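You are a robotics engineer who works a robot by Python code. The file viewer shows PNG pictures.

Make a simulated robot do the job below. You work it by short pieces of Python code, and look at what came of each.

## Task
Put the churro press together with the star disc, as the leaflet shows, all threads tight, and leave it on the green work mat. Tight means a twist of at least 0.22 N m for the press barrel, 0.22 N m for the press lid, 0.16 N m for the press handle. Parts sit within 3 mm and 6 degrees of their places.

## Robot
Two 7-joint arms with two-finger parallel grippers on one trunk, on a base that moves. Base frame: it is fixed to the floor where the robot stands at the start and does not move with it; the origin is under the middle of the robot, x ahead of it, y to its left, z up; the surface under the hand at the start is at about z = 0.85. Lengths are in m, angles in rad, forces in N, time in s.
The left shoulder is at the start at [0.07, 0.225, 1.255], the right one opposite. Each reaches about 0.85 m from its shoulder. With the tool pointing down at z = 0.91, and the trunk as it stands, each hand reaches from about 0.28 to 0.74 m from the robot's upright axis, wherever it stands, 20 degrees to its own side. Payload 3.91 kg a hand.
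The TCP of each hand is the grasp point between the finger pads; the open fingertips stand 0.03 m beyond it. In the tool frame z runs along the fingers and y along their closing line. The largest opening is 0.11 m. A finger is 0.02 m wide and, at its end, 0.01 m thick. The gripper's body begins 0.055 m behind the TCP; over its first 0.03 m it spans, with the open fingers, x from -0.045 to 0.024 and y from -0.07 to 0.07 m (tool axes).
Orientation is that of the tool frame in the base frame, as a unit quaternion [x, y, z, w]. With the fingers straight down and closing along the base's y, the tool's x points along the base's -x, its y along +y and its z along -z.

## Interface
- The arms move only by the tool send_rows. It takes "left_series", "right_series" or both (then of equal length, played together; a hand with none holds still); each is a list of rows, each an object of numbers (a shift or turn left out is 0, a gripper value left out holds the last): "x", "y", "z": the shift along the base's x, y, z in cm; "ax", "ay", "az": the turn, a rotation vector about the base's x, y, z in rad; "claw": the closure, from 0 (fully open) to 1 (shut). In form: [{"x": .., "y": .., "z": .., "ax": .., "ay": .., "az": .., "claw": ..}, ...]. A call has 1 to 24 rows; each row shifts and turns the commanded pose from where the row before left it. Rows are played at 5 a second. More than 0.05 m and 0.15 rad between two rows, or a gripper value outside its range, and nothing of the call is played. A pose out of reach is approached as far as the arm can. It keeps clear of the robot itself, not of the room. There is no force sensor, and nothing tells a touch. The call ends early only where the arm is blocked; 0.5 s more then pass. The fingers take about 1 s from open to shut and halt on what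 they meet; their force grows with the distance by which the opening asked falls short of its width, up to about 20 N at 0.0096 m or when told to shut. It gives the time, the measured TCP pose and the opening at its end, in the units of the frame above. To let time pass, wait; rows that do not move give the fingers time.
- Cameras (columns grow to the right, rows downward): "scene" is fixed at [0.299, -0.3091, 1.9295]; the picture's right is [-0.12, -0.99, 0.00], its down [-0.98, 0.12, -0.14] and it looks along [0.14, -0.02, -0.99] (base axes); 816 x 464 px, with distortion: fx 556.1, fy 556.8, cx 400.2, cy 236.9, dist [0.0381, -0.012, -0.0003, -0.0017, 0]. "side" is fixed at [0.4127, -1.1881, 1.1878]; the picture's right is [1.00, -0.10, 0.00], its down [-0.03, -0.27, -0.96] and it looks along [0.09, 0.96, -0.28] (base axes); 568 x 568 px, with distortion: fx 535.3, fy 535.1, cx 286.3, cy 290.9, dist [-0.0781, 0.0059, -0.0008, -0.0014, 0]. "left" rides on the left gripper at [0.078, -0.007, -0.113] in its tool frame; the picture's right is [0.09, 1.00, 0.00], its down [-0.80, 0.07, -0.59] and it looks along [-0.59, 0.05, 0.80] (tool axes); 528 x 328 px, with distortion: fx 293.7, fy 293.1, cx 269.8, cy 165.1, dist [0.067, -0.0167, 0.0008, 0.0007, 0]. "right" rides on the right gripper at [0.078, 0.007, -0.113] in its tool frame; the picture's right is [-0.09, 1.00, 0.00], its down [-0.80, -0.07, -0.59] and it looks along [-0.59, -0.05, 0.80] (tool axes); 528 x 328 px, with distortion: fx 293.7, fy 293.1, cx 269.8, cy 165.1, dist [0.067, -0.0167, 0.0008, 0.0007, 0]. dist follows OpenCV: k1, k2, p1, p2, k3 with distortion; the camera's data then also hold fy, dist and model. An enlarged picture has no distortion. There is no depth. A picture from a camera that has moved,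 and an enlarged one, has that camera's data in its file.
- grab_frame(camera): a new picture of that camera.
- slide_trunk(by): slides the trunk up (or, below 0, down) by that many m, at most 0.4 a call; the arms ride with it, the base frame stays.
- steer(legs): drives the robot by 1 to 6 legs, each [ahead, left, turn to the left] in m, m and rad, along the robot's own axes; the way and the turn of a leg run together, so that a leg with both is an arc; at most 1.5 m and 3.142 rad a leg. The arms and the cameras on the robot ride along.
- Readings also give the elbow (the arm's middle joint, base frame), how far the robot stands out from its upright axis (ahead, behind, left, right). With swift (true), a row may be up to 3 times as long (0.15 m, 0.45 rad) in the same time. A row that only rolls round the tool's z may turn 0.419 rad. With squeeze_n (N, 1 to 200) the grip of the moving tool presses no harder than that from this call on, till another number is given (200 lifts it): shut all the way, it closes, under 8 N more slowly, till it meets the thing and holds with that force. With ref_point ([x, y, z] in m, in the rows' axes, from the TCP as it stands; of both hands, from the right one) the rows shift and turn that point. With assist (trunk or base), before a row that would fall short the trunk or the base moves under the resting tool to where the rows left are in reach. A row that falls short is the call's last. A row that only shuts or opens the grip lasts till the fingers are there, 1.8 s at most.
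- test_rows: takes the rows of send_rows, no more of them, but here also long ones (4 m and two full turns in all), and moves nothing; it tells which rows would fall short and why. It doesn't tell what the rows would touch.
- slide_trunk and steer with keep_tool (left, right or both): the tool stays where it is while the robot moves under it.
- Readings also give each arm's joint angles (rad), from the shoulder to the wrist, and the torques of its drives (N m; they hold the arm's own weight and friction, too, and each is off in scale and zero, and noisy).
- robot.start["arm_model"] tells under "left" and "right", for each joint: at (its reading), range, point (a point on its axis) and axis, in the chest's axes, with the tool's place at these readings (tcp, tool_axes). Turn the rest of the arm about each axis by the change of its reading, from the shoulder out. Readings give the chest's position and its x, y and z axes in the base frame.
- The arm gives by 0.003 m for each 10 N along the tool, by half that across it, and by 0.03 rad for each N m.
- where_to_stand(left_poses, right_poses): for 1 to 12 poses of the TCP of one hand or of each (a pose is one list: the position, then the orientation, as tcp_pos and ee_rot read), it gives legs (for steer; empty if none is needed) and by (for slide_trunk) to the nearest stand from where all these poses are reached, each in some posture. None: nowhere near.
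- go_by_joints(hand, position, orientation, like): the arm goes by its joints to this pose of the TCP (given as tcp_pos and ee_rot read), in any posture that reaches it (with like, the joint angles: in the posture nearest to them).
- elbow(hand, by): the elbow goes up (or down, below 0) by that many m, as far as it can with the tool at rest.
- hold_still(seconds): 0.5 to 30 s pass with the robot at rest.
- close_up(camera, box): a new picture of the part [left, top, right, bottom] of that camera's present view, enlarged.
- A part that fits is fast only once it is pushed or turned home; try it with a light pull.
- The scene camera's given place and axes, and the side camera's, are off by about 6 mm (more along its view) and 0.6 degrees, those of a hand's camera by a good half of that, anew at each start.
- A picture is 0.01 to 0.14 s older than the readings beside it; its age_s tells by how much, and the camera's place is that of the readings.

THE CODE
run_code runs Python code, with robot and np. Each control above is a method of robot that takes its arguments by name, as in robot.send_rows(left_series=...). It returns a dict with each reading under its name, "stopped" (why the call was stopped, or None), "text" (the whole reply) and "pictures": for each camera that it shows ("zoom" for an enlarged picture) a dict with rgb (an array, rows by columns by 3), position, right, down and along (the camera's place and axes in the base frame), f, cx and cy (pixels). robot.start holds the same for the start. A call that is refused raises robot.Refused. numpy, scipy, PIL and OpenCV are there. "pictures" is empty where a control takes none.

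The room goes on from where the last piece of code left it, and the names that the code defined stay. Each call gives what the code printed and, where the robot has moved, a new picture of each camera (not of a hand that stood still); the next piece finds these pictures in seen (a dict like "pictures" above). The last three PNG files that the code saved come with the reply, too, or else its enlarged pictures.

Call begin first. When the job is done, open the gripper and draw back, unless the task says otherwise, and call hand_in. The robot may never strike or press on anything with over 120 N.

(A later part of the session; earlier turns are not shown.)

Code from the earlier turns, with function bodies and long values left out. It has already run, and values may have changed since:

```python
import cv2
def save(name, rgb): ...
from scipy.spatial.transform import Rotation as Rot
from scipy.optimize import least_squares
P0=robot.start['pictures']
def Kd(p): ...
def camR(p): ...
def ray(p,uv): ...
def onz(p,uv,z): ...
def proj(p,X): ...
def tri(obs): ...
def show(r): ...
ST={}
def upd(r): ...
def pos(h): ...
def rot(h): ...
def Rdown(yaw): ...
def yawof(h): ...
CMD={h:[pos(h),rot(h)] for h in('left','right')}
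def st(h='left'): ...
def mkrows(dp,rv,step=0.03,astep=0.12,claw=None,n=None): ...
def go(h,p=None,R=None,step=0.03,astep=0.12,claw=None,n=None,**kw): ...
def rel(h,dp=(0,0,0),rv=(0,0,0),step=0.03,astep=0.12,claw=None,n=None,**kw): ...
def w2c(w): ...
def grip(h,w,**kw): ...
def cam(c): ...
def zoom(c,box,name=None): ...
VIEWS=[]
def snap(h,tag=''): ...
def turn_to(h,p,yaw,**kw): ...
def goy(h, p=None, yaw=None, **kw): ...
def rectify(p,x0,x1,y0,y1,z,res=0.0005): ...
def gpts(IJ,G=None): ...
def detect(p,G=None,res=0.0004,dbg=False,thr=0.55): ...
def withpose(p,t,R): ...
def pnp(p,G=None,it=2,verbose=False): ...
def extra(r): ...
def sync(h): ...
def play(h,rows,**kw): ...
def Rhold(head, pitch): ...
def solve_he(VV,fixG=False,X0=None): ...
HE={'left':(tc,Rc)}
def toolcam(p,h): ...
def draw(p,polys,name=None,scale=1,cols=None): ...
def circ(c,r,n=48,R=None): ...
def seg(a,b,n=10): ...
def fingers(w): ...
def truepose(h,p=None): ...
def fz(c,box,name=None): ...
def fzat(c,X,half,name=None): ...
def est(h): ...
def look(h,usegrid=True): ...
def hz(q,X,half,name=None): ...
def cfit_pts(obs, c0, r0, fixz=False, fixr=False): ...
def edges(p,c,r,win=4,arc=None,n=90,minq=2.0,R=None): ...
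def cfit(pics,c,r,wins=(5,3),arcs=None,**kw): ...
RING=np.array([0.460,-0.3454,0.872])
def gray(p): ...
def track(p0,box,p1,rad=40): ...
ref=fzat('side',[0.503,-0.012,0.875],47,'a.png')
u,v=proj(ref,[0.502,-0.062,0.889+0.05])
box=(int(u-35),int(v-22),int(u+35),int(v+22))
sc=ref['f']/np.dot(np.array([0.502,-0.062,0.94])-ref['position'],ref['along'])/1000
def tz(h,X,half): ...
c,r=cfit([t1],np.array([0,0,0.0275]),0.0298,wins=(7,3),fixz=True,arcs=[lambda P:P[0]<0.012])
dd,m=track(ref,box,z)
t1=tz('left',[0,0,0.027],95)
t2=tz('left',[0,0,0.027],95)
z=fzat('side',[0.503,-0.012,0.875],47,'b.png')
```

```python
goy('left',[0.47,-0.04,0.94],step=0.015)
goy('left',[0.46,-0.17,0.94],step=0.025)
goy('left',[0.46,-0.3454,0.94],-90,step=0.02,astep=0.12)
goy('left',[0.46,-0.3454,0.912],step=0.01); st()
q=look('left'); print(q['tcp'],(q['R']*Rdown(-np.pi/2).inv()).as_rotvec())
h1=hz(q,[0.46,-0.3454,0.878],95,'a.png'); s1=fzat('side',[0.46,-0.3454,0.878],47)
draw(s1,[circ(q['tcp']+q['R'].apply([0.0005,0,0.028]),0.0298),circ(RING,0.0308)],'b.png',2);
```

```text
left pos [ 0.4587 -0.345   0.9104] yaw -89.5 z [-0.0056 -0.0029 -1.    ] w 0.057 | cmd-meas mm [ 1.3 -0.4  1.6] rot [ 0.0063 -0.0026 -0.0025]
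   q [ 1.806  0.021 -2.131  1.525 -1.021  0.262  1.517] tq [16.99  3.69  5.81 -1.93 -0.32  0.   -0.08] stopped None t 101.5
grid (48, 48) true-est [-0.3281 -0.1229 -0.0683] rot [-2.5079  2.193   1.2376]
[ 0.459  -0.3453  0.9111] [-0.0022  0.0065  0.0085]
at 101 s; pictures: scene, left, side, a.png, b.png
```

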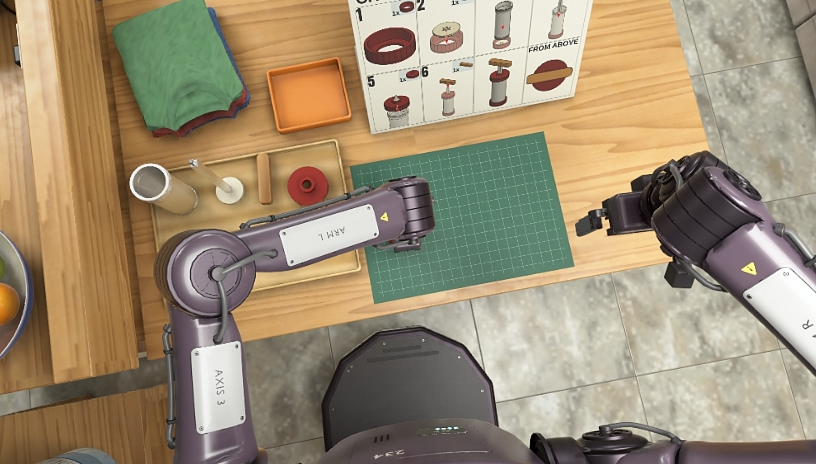

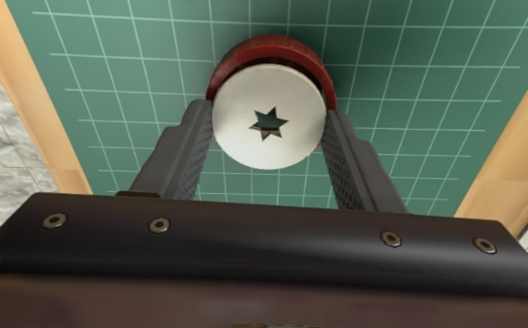

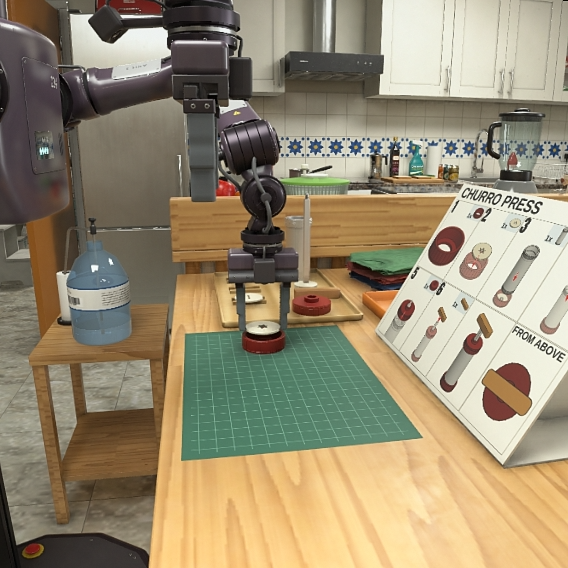

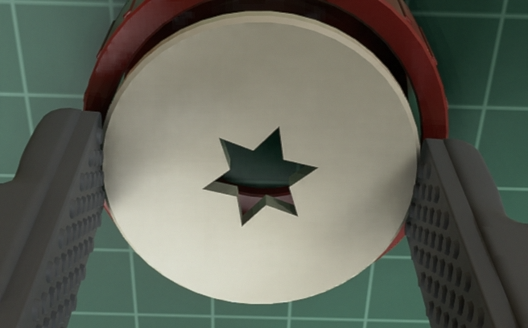

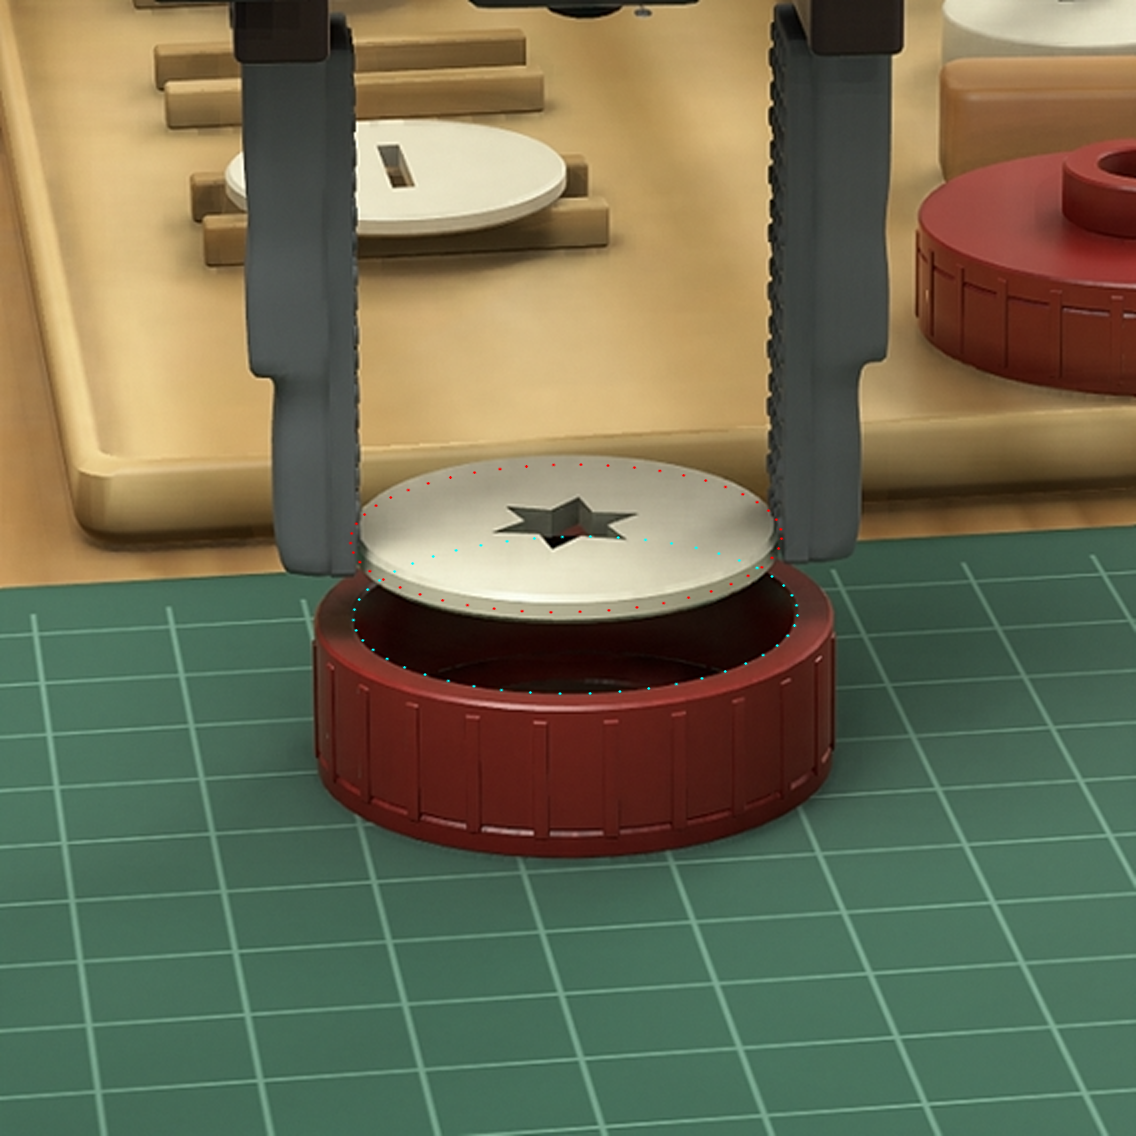

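```python
hp=[(279.5,126.5),(319.5,167),(297.5,216.5),(243,226.5),(202.5,188),(220,138.5)]
sp=(np.array([(579,497),(638,514),(626,539),(553,549),(494,531),(505,506)])+0.5)/2-0.5
T=np.array([tri([(h1,a),(s1,b)]) for a,b in zip(hp,sp)]); print(T,T.mean(0))
DT=q['R'].inv().apply(T.mean(0)-q['tcp']); print('disc top in tool',DT)
def servo(h,off,target,tol=0.00025,n=5,level=None,gain=0.8):
    for k in range(n):
        q=look(h); e=np.array(target)-(q['tcp']+q['R'].apply(off)); 
        zz=q['R'].as_matrix()[:,2]
        print('  err mm',e*1e3,'axis',zz[:2],q['grid'])
        if np.abs(e[:2]).max()<tol and abs(e[2])<0.0007: break
        if k==n-1: break
        rel(h,e*gain if k else e)
    return q
rel('left',rv=[0.002,-0.004,0])
q=servo('left',DT,[RING[0],RING[1],0.872+0.003+0.002])
h1=hz(q,[0.46,-0.3454,0.875],95,'a.png'); s1=fzat('side',[0.46,-0.3454,0.878],47)
draw(s1,[circ(RING,0.0308)],'b.png',2);
```

```text
[[ 0.4614 -0.3342  0.8849]
 [ 0.4693 -0.3415  0.8848]
 [ 0.4667 -0.3523  0.885 ]
 [ 0.4565 -0.3555  0.8851]
 [ 0.4486 -0.3478  0.8852]
 [ 0.4509 -0.3375  0.8851]] [ 0.4589 -0.3448  0.885 ]
disc top in tool [0.0006 0.0001 0.0261]
grid (50, 50) true-est [ 0.3068 -0.1762 -0.1759] rot [-0.7044  0.3538  1.0267]
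  err mm [ 0.3167 -0.6739 -8.0151] axis [0.0022 0.0042] True
grid (47, 47) true-est [-0.3851  0.5308 -1.0078] rot [ 0.2075 -0.4491  1.5421]
  err mm [-0.2703 -0.0179  0.0235] axis [0.003  0.0051] True
grid (47, 47) true-est [-0.4013  0.2624 -1.2661] rot [ 0.9009 -0.9884  1.0863]
  err mm [0.0396 0.2396 0.1718] axis [0.0036 0.0058] True
at 103 s; pictures: scene, left, side, a.png, b.png
```

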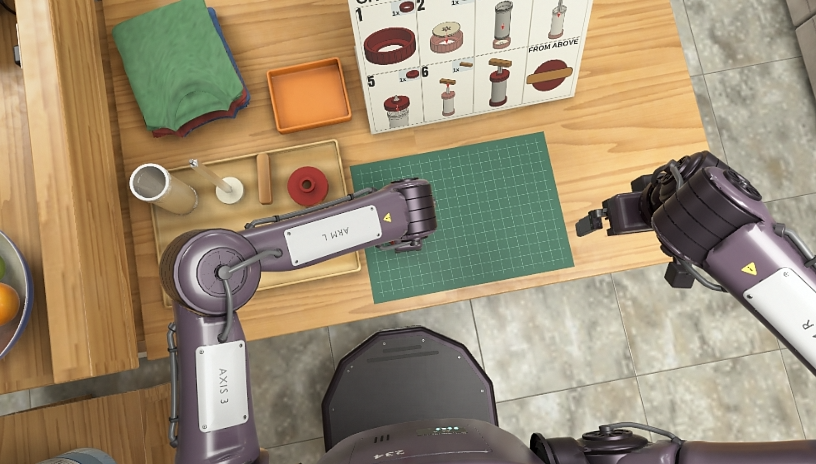

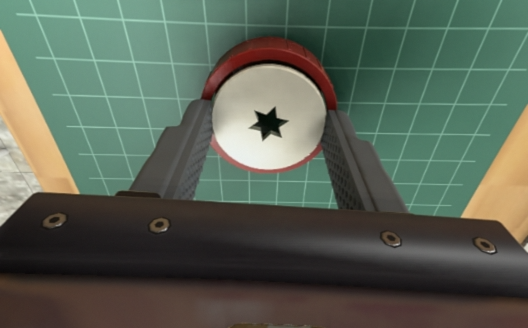

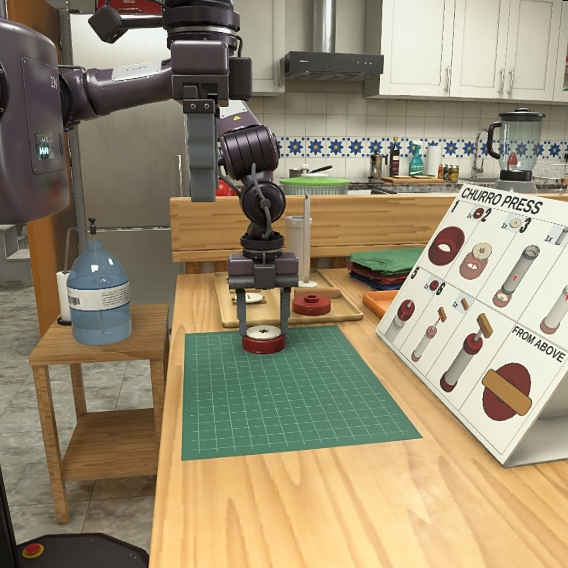

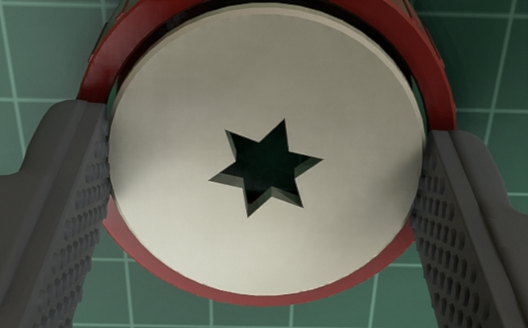

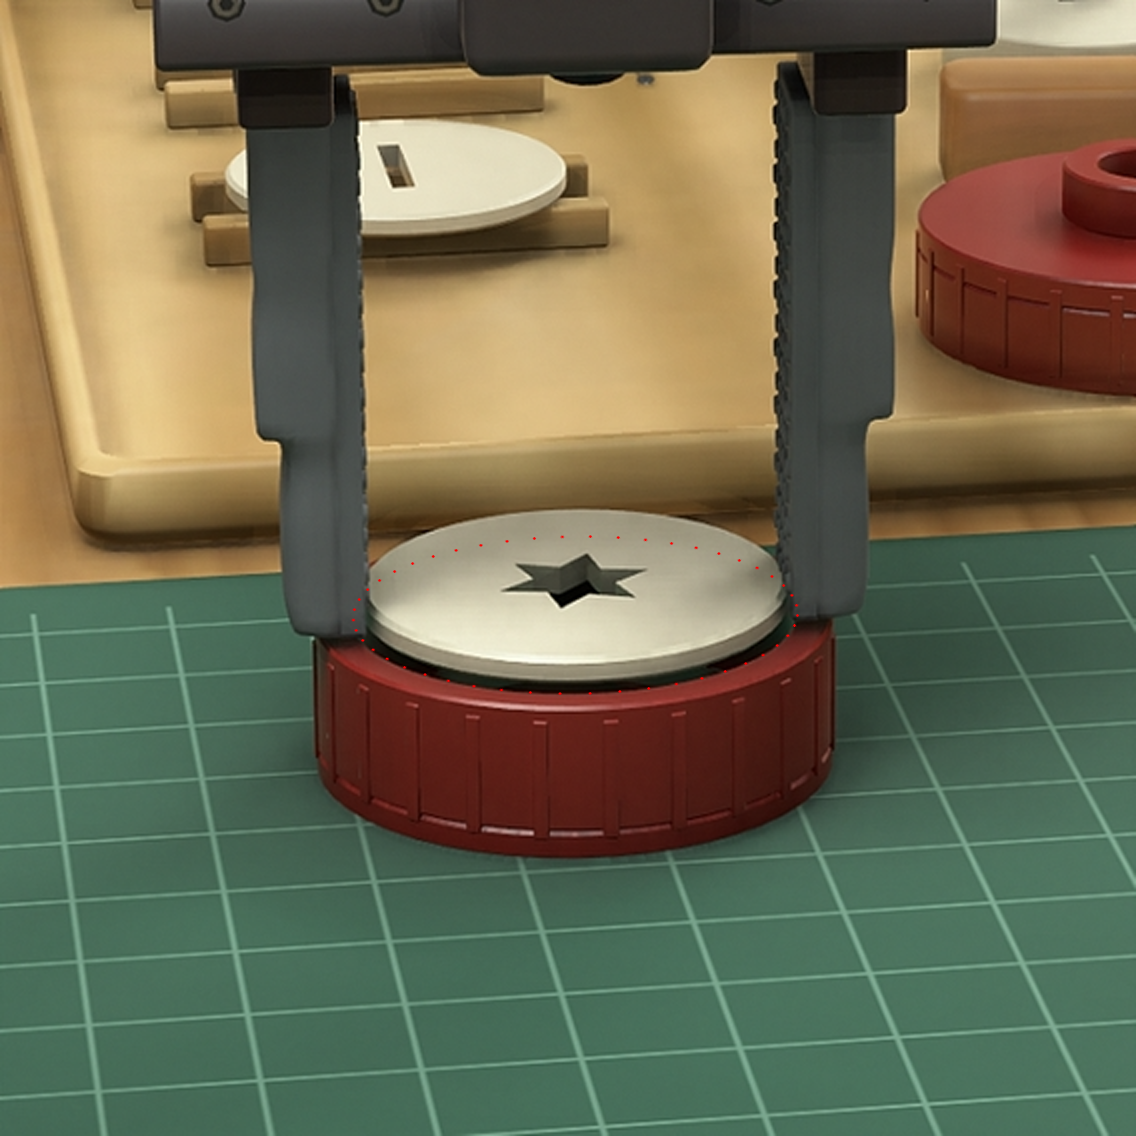

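```python
rel('left',[0,0,-0.0007]); q=look('left'); print(q['tcp'],q['tcp']+q['R'].apply(DT)-RING)
e=RING-(q['tcp']+q['R'].apply(DT))
if np.abs(e[:2]).max()>0.00045:
    q=servo('left',DT,[RING[0],RING[1],0.8762],tol=0.0003)
grip('left',0.066); robot.hold_still(seconds=0.5)
q=look('left'); h1=hz(q,[0.46,-0.3454,0.872],95,'a.png'); s1=fzat('side',[0.46,-0.3454,0.878],47,'b.png')
```

```text
grid (47, 47) true-est [-0.3924  0.3651 -0.872 ] rot [ 0.73   -0.9088  1.0833]
[ 0.4599 -0.3462  0.903 ] [ 0.0001 -0.0001  0.0049]
grid (41, 41) true-est [-0.231   0.3302 -1.1616] rot [ 2.2807 -0.0977  1.2016]
at 105 s; pictures: scene, left, side, a.png, b.png
```

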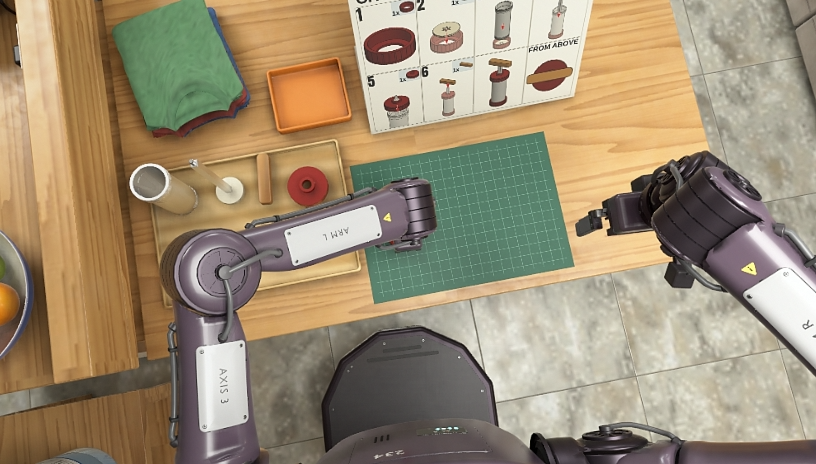

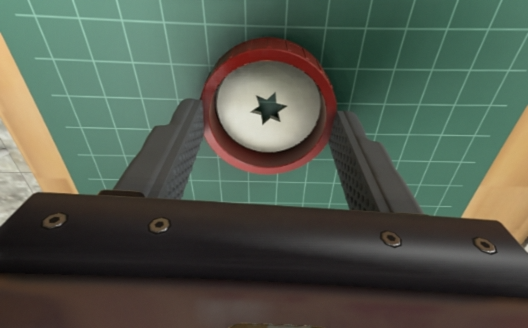

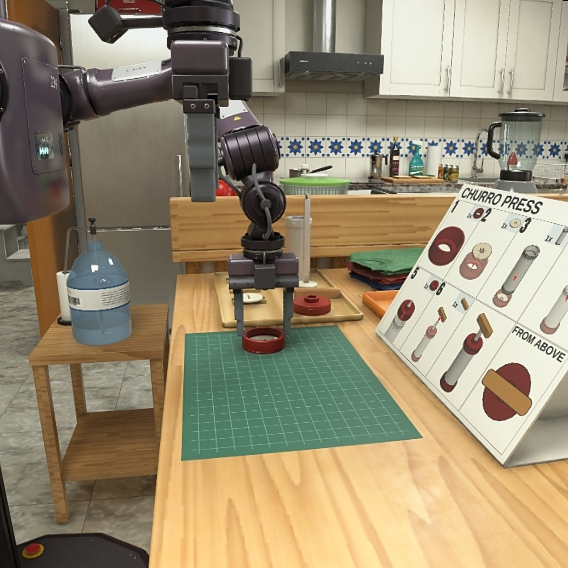

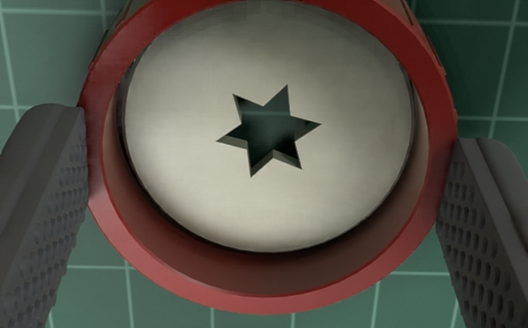

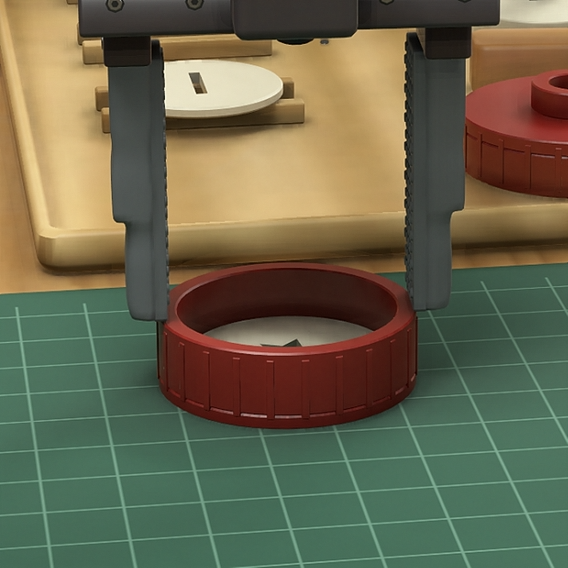

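```python
hp2=[(288,84),(322,124),(302,170),(250,179),(215,141),(233,93)]
print('star r',np.linalg.norm((T-T.mean(0))[:,:2],axis=1))
for z in(0.856,0.858,0.86):
    A=onz(h1,hp2,z); print(z,A.mean(0),np.linalg.norm((A-A.mean(0))[:,:2],axis=1))
print('far tip',tri([(h1,hp2[0]),(s1,(297,338))]))
goy('left',[0.46,-0.345,0.95],step=0.02,claw=0.0)
goy('left',[0.46,-0.30,1.13],step=0.04)
goy('left',[0.555,-0.04,1.13],-90,step=0.04); st()
q1=look('left',False); 
goy('left',[0.55,0.02,1.13],-20,step=0.04); st()
q2=look('left',False); b2=hz(q2,[0.565,0.07,1.0],90,'a.png'); s2=fzat('side',[0.565,0.07,1.02],47,'b.png')
```

```text
star r [0.0109 0.0109 0.0108 0.0109 0.0107 0.0108]
0.856 [ 0.4605 -0.3463  0.856 ] [0.0112 0.0111 0.0111 0.0114 0.0112 0.0111]
0.858 [ 0.4604 -0.3454  0.858 ] [0.011  0.011  0.011  0.0112 0.011  0.011 ]
0.86 [ 0.4603 -0.3445  0.86  ] [0.0109 0.0108 0.0108 0.0111 0.0109 0.0108]
far tip [ 0.4633 -0.3347  0.8582]
left pos [ 0.5541 -0.0406  1.1291] yaw -89.6 z [-0.      0.0028 -1.    ] w 0.1099 | cmd-meas mm [0.9 0.6 0.9] rot [ 0.0027 -0.001  -0.0011]
   q [ 2.356  0.541 -2.442  1.447 -1.269  0.688  0.723] tq [16.54 -1.57  5.4  -4.99 -0.37 -0.07  0.08] stopped None t 109.4
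left pos [0.5491 0.0208 1.1304] yaw -19.6 z [-0.0036  0.0027 -1.    ] w 0.1099 | cmd-meas mm [ 0.9 -0.8 -0.4] rot [ 0.0002  0.0012 -0.0012]
   q [ 2.286  0.691 -2.327  1.354 -1.452  0.567  1.716] tq [16.36 -3.32  5.74 -4.07 -0.32  0.19  0.02] stopped None t 111.7
at 112 s; pictures: scene, left, side, a.png, b.png
```

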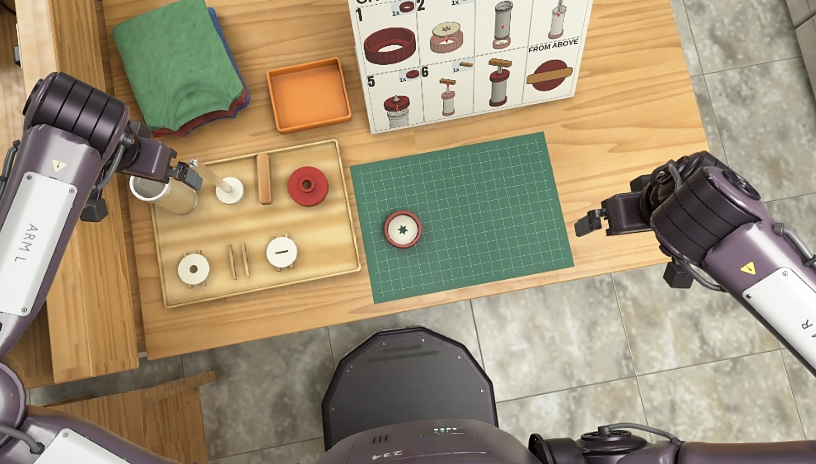

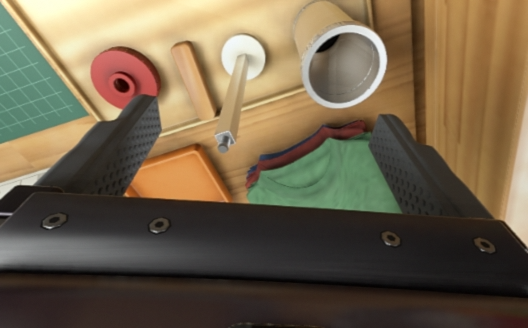

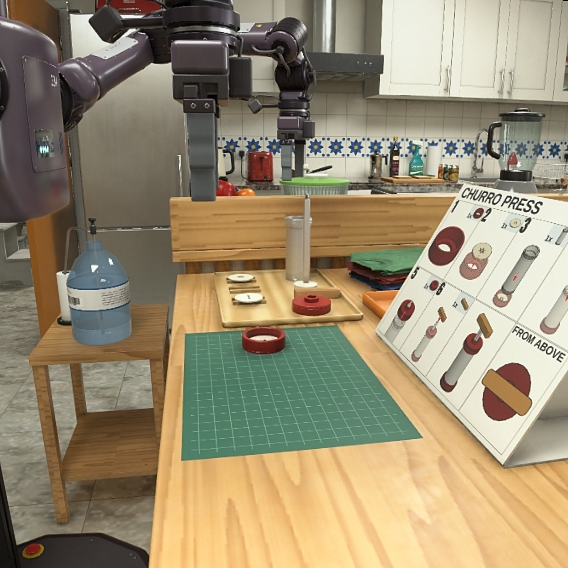

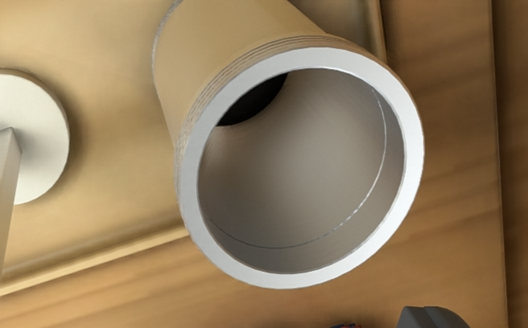

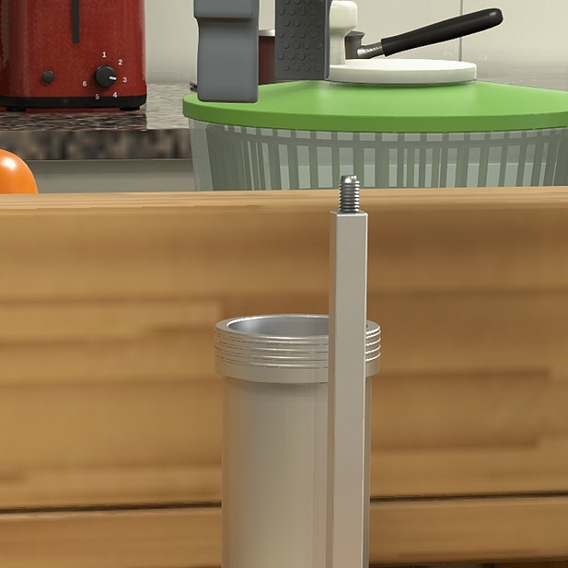

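```python
c,r,e=cfit_pts([(b2,[(197,185),(406,150),(320,68),(285,274),(230,105),(370,240)]),(s2,[(228,328),(290,316),(290,337)])],[0.565,0.07,1.005],0.028); print(c,r,e)
cb,rb=cfit([b2,s2],c,r,wins=(3,2),arcs=[None,lambda P:P[0]<0.575])
cbo,rbo=cfit([b2,s2],cb,rb+0.0055,wins=(4,2),arcs=[None,lambda P:P[0]<0.575])
s3=fzat('side',[0.565,0.07,0.93],60)
draw(b2,[circ(cb,rb),circ(cbo,rbo)],'a.png',2); draw(s3,[circ(cbo,rbo),circ([cbo[0],cbo[1],0.854],0.030),circ([cbo[0],cbo[1],cbo[2]-0.018],rbo)],'b.png',2)
p2=hz(q2,[0.575,-0.022,1.065],45,'c.png')
```

```text
[0.5697 0.0774 1.0038] 0.028001117449032827 0.39724568234191465
circle [0.5694 0.077  1.0039] dia 0.0556 err 0.29 [90, 35]
circle [0.5693 0.0772 1.0041] dia 0.0651 err 0.35 [85, 39]
at 112 s; pictures: a.png, b.png, c.png
```

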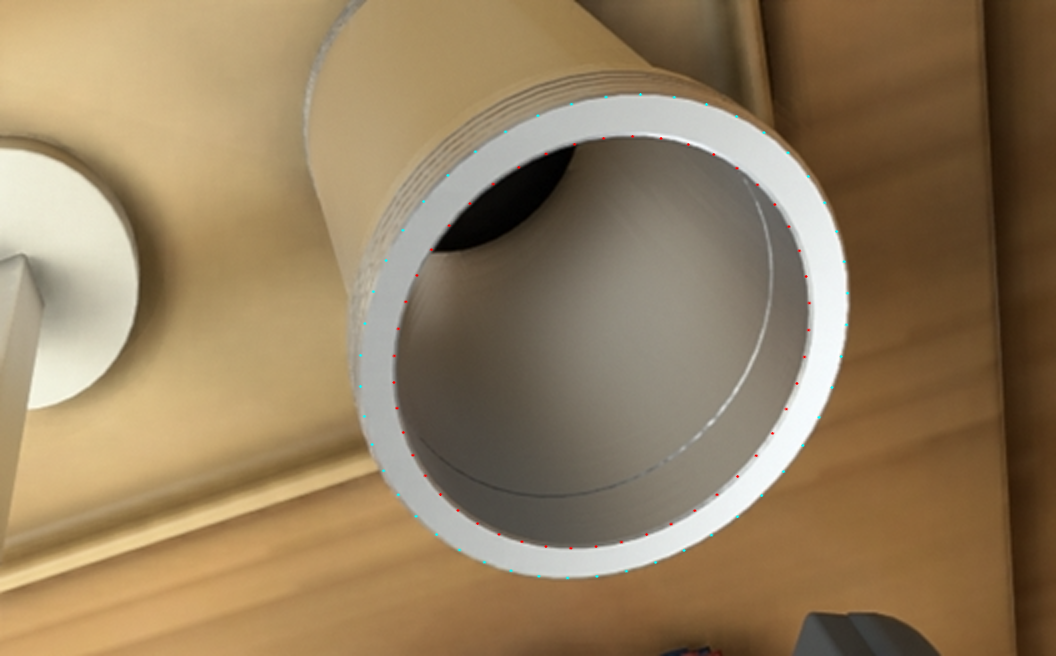

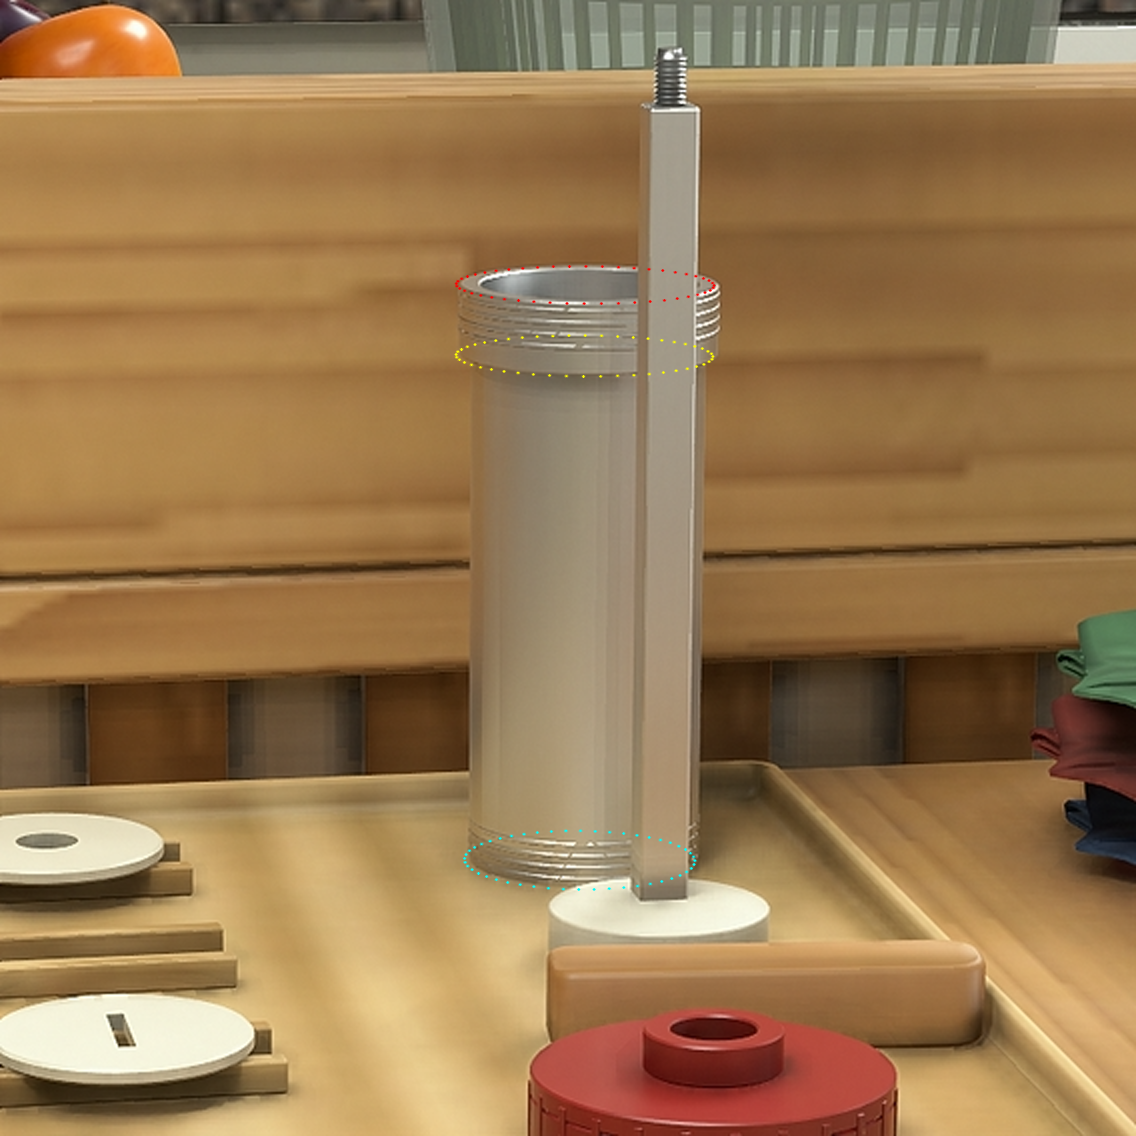

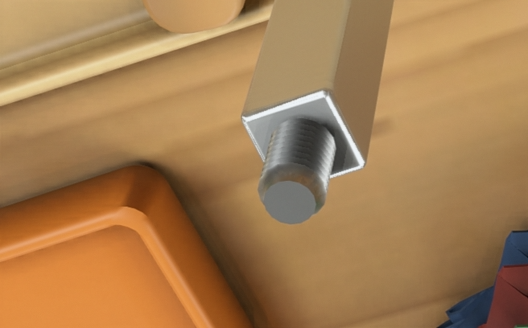

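```python
AM=robot.start['arm_model']
def fk(h,q,full=False):
    m=AM[h]; R=Rot.identity(); t=np.zeros(3); pts=[]
    for i in range(7):
        a=np.array(m['axis'][i]); a/=np.linalg.norm(a); p=np.array(m['point'][i])
        pts.append(R.apply(p)+t)
        Ri=Rot.from_rotvec(a*(q[i]-m['at'][i])); t=t+R.apply(p-Ri.apply(p)); R=R*Ri
    C=np.array(ST['chest axes']).T; c=np.array(ST['chest position'])
    P=C@(R.apply(m['tcp'])+t)+c; RR=Rot.from_matrix(C)*R*Rot.from_matrix(np.array(m['tool_axes']).T)
    return (P,RR,np.array(pts)@C.T+c) if full else (P,RR)
print(fk('left',ST['left_joint angles'])[0],pos('left'),(fk('left',ST['left_joint angles'])[1]*rot('left').inv()).as_rotvec())
def ik(h,p,R,q0,wc=0.003):
    rg=np.array(AM[h]['range']); mid=rg.mean(1); hw=(rg[:,1]-rg[:,0])/2
    def f(q):
        P,RR=fk(h,q); return np.r_[(P-p)*10,(RR*R.inv()).as_rotvec()*2,wc*((q-mid)/hw)**3*3]
    s=least_squares(f,np.clip(q0,rg[:,0]+1e-3,rg[:,1]-1e-3),bounds=(rg[:,0],rg[:,1]),max_nfev=80)
    return s.x,np.linalg.norm(s.fun[:6]),np.minimum(s.x-rg[:,0],rg[:,1]-s.x).min()
rng=np.random.default_rng(0)
for head in(45,60,80):
  for pitch,z in((28,0.876),(10,1.04)):
    R=Rhold(head,pitch); p=np.array([0.46,-0.345,z])-0.02*R.as_matrix()[:,2]; sol=[]
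    for k in range(7):
        rg=np.array(AM['right']['range']); q,e,mg=ik('right',p,R,rng.uniform(rg[:,0],rg[:,1]) if k else np.array(ST['right_joint angles'])*[1,1,1,1,1,1,-0.7])
        if e<0.005 and not any(np.abs(q-s).max()<0.2 for s in sol): sol.append(q); print(head,pitch,np.round(q,2),'margin %.2f'%mg,'elbow',fk('right',q,True)[2][3],'wrist',fk('right',q,True)[2][4])
```

```text
[0.5455 0.0243 1.132 ] [0.5491 0.0208 1.1304] [-0.0019 -0.0046 -0.0002]
45 28 [ 0.65  0.97 -1.5   2.02  0.16 -0.35 -2.23] margin 0.49 elbow [ 0.185  -0.7767  1.1098] wrist [ 0.2942 -0.5398  0.9934]
45 28 [-0.03  0.72 -0.67  2.02 -0.22 -0.36 -2.57] margin 0.43 elbow [ 0.0807 -0.7308  1.0241] wrist [ 0.2879 -0.5374  0.9878]
45 28 [-0.33 -0.3   0.16  1.96 -0.96 -0.68  3.  ] margin 0.00 elbow [-0.0045 -0.4553  0.9786] wrist [ 0.2724 -0.5233  0.9607]
45 28 [ 0.21  0.88 -0.98  2.02 -0.05 -0.35 -2.42] margin 0.49 elbow [ 0.1255 -0.7612  1.0599] wrist [ 0.2905 -0.5384  0.9908]
45 10 [ 0.44  1.12 -1.12  2.31  0.2  -0.29 -2.27] margin 0.20 elbow [ 0.1424 -0.8027  1.128 ] wrist [ 0.2735 -0.5544  1.0754]
45 10 [ 0.64  1.15 -1.34  2.31  0.28 -0.29 -2.24] margin 0.20 elbow [ 0.159  -0.8063  1.1471] wrist [ 0.2743 -0.5549  1.0757]
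60 28 [ 0.39  0.94 -1.04  1.93 -0.28 -0.08 -2.37] margin 0.59 elbow [ 0.1545 -0.772   1.084 ] wrist [ 0.337  -0.5666  1.0058]
60 10 [-1.15  2.42  0.27  2.17  0.88 -0.1  -1.76] margin 0.00 elbow [ 0.2879 -0.7343  1.3325] wrist [ 0.3259 -0.5914  1.0881]
60 10 [ 0.7   1.19 -1.25  2.2   0.02  0.05 -2.12] margin 0.31 elbow [ 0.1587 -0.8126  1.1633] wrist [ 0.3174 -0.5862  1.0912]
60 10 [ 0.98  1.21 -1.57  2.2   0.13  0.04 -2.07] margin 0.31 elbow [ 0.1749 -0.8142  1.1878] wrist [ 0.3175 -0.5863  1.0909]
80 28 [ 0.95  0.94 -1.56  1.74 -0.32  0.32 -2.31] margin 0.69 elbow [ 0.2283 -0.7708  1.1446] wrist [ 0.4011 -0.579   1.022 ]
80 28 [ 1.17  0.92 -1.87  1.75 -0.13  0.34 -2.2 ] margin 0.69 elbow [ 0.2501 -0.7678  1.1754] wrist [ 0.3982 -0.5787  1.0207]
80 10 [-1.15  2.46  0.29  1.94  0.85  0.35 -1.63] margin 0.00 elbow [ 0.2944 -0.7257  1.3355] wrist [ 0.3865 -0.612   1.0901]
at 112 s; pictures: none, as the robot has not moved
```

```python
upd(robot.hold_still(seconds=0.5)); CMD['right']=[pos('right'),Rdown(0)]
rel('right',rv=[0,0,np.radians(240)],astep=0.35); st('right')
RH=Rhold(60,28)
dp=np.array([0.41,-0.46,1.03])-CMD['right'][0]; rv=(RH*CMD['right'][1].inv()).as_rotvec()
rows=mkrows(dp,rv,0.025,0.1); print(len(rows),robot.test_rows(right_series=rows)['text'])
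play('right',rows); st('right'); print(ST['right_elbow'])
```

```text
right pos [ 0.3879 -0.6518  1.1656] yaw -119.8 z [ 0.0027 -0.0007 -1.    ] w 0.1099 | cmd-meas mm [ 0.4 -1.3 -1.3] rot [ 0.0007  0.0027 -0.0028]
   q [-0.037  2.388  0.22   2.108 -1.18   0.749 -1.812] tq [ 8.19  7.46  4.85 -6.13 -0.13  0.11  0.  ] stopped None t 115.1
11 every row is in reach
right pos [ 0.4078 -0.4597  1.031 ] yaw -120.1 z [ 0.4437  0.7635 -0.4693] w 0.1099 | cmd-meas mm [ 2.2 -0.3 -1. ] rot [0.0016 0.0032 0.001 ]
   q [ 0.166  1.599 -0.602  2.375 -0.22   0.112 -1.974] tq [6.83 8.4  5.77 2.3  1.71 0.32 0.01] stopped None t 118.4
[0.0883, -0.8446, 1.2565]
at 118 s; pictures: scene, right, side
```

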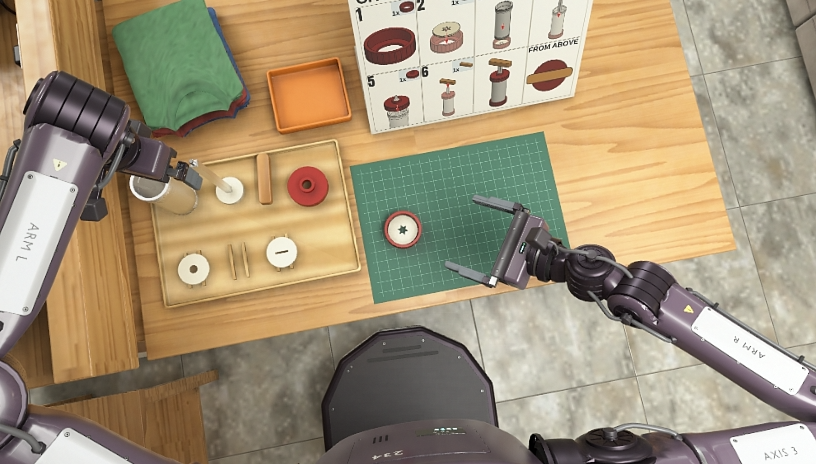

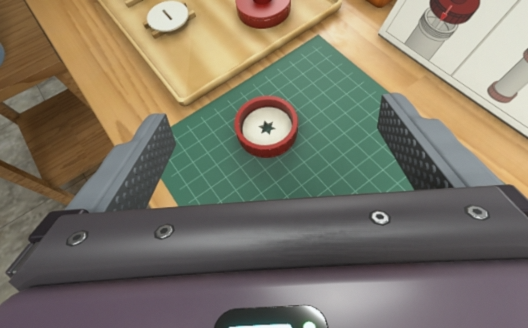

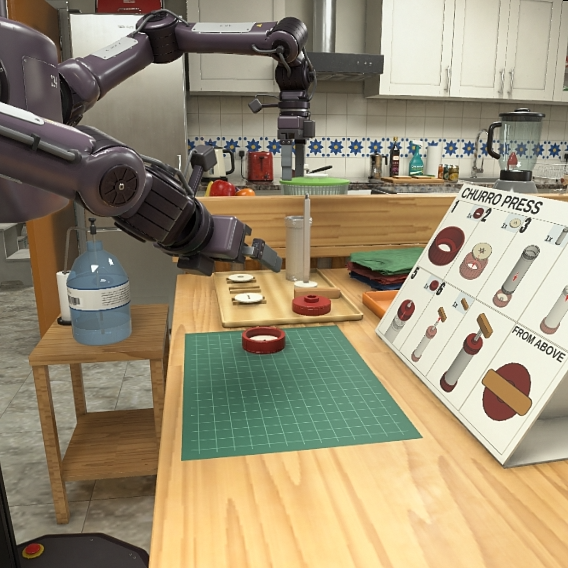

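```python
VIEWS.clear()
snap('right')
for p,hd,pi in [([0.42,-0.45,0.96],60,40),([0.44,-0.47,0.94],75,35),([0.42,-0.47,0.93],45,35),([0.41,-0.46,0.92],60,28),([0.425,-0.42,0.91],60,28)]:
    go('right',p,Rhold(hd,pi),step=0.025,astep=0.1); snap('right')
st('right')
np.set_printoptions(precision=2)
tc,Rc,d=solve_he(VIEWS,fixG=True)
np.set_printoptions(precision=4); print(tc); HE['right']=(tc,Rc)
z1=zoom('right',[95,100,205,180]); z2=zoom('right',[345,80,455,160])
save('a.png',np.hstack([draw(toolcam(z,'right'),[fingers(0.11)]) for z in(z1,z2)]))
```

```text
right pos [ 0.4248 -0.421   0.9111] yaw -120.3 z [ 0.4468  0.7625 -0.4678] w 0.1099 | cmd-meas mm [ 0.2  1.  -1.1] rot [-0.0005  0.0028  0.0053]
   q [ 0.113  1.126 -0.737  2.089 -0.328 -0.003 -2.365] tq [8.35 6.28 5.71 5.3  1.17 0.66 0.03] stopped None t 124.6
[(76, np.float64(0.04)), (86, np.float64(0.03)), (79, np.float64(0.03)), (88, np.float64(0.04)), (80, np.float64(0.03)), (64, np.float64(0.03))]
x [-3.51 -2.66 -0.57 -6.68 -3.39  5.33] 
sd [0.3  0.31 0.29 0.82 0.82 0.82] tc [ 0.08  0.   -0.11]
true-read [ 0.24 -0.03  0.36] [-0.23 -0.37 -0.87]  true-cmd [-1.96  0.27  1.36] [-1.86 -3.61 -1.82]
true-read [ 0.14 -0.11 -0.3 ] [ 0.28 -0.31 -2.12]  true-cmd [-2.36  0.49  0.4 ] [ 1.12 -0.7   0.51]
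true-read [ 0.66  0.03 -0.87] [-1.01  0.78 -0.98]  true-cmd [-1.34 -0.07  1.03] [ 5.74 -5.31 -5.69]
true-read [-0.48 -0.18  0.31] [-1.26 -1.91  6.64]  true-cmd [-1.78 -0.28  1.21] [ 0.05 -2.62  6.36]
true-read [-0.15 -0.41  1.22] [ 1.54  2.61 -3.2 ]  true-cmd [-1.65 -0.01  1.12] [ 3.14 -0.75 -5.27]
true-read [-0.51  0.87 -0.7 ] [ 0.05 -0.57  0.78]  true-cmd [-0.71 -0.13  0.4 ] [ 0.55 -3.37 -4.52]
[ 0.0762  0.0042 -0.1122]
at 125 s; pictures: scene, right, side, a.png
```

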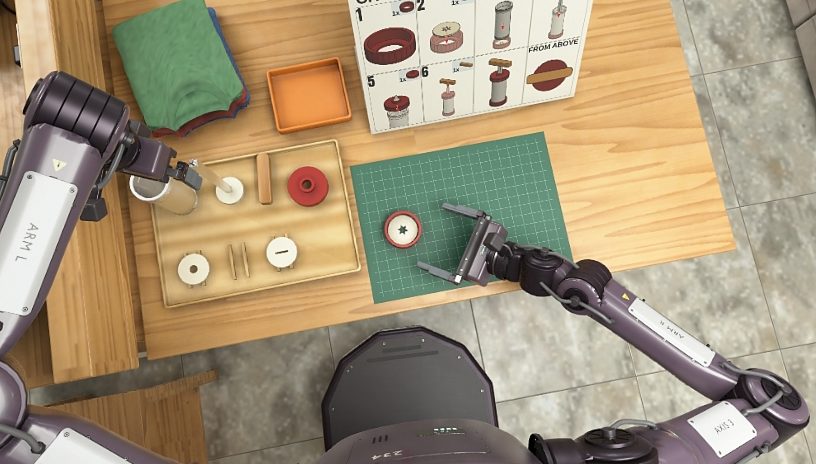

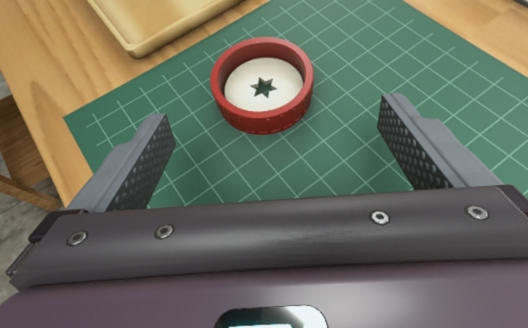

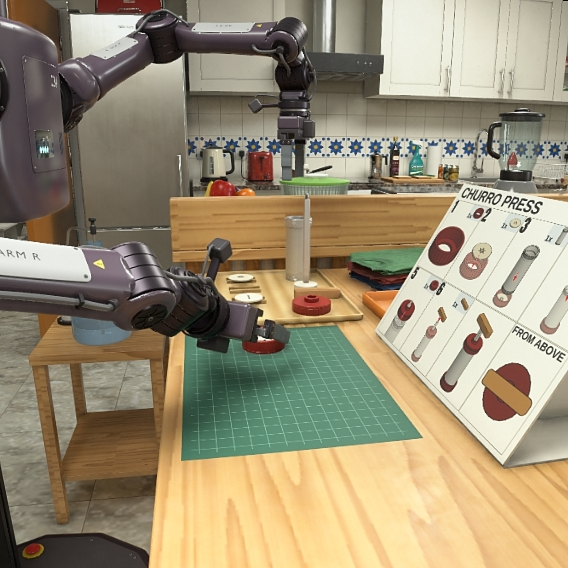

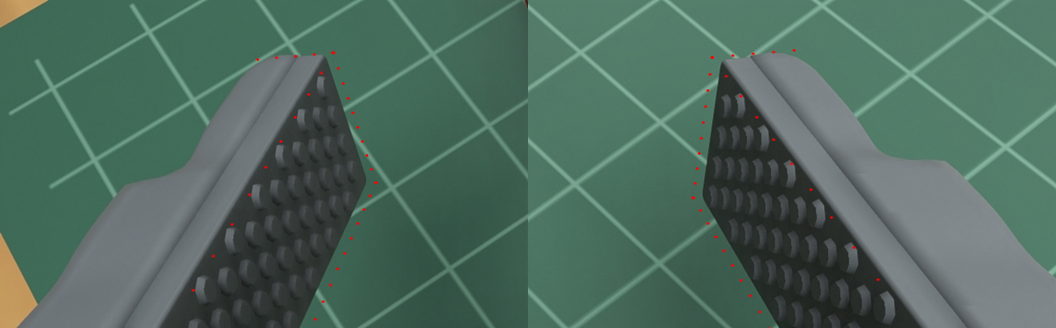

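```python
CMD['right'][0]=CMD['right'][0]+[-0.0015,0,0.001]; CMD['right'][1]=Rot.from_rotvec([0.001,-0.002,-0.002])*CMD['right'][1]
HD=np.array([np.cos(np.radians(60)),np.sin(np.radians(60)),0])
RT_=np.array([RING[0],RING[1],0.8765])-0.018*HD
go('right',RT_-0.05*HD+[0,0,0.006],RH,step=0.015,claw=w2c(0.095))
q=look('right'); print(q['tcp'],(q['R']*RH.inv()).as_rotvec())
go('right',RT_+[0,0,0.003],step=0.012)
q=servo('right',[0,0,0],RT_,tol=0.0004,n=4); print(q['tcp'],(q['R']*RH.inv()).as_rotvec()); st('right')
draw(q,[circ(RING,0.036)],'a.png',2); s1=fzat('side',[0.45,-0.37,0.885],70,'b.png')
```

```text
grid (50, 50) true-est [ 0.6517  0.5276 -0.8799] rot [ 1.669  -2.0792 -1.6773]
[ 0.4268 -0.4042  0.882 ] [ 0.0015 -0.0027 -0.0041]
grid (32, 32) true-est [ 0.3459  0.4788 -1.3925] rot [ 0.9868 -1.0296 -1.0381]
  err mm [-0.7459 -0.423  -1.6075] axis [0.4449 0.7635] True
grid (31, 31) true-est [ 0.8562 -0.047  -0.7266] rot [ 1.4683 -2.0034 -2.8416]
  err mm [-0.4332  0.7143 -0.5197] axis [0.4457 0.763 ] True
grid (31, 31) true-est [ 0.9089 -0.2703 -0.9319] rot [ 0.4932 -1.1245 -3.3446]
  err mm [-0.2627  0.6519 -0.1565] axis [0.4456 0.7632] True
grid (31, 31) true-est [ 0.9175 -0.7386 -0.4901] rot [ 1.9921 -1.1056 -2.4651]
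  err mm [-0.3162 -0.2406 -0.3857] axis [0.4456 0.7635] True
[ 0.4513 -0.3607  0.8769] [ 0.0014 -0.002  -0.0041]
right pos [ 0.4511 -0.3597  0.8774] yaw -120.2 z [ 0.4448  0.7626 -0.4696] w 0.0949 | cmd-meas mm [-1.4026 -0.6185 -0.0485] rot [0.0013 0.0018 0.0033]
   q [ 0.229  0.859 -0.841  1.92  -0.377 -0.11  -2.466] tq [ 9.85  3.82  5.24  6.31  1.03  0.61 -0.01] stopped None t 128.5
at 129 s; pictures: scene, right, side, a.png, b.png
```

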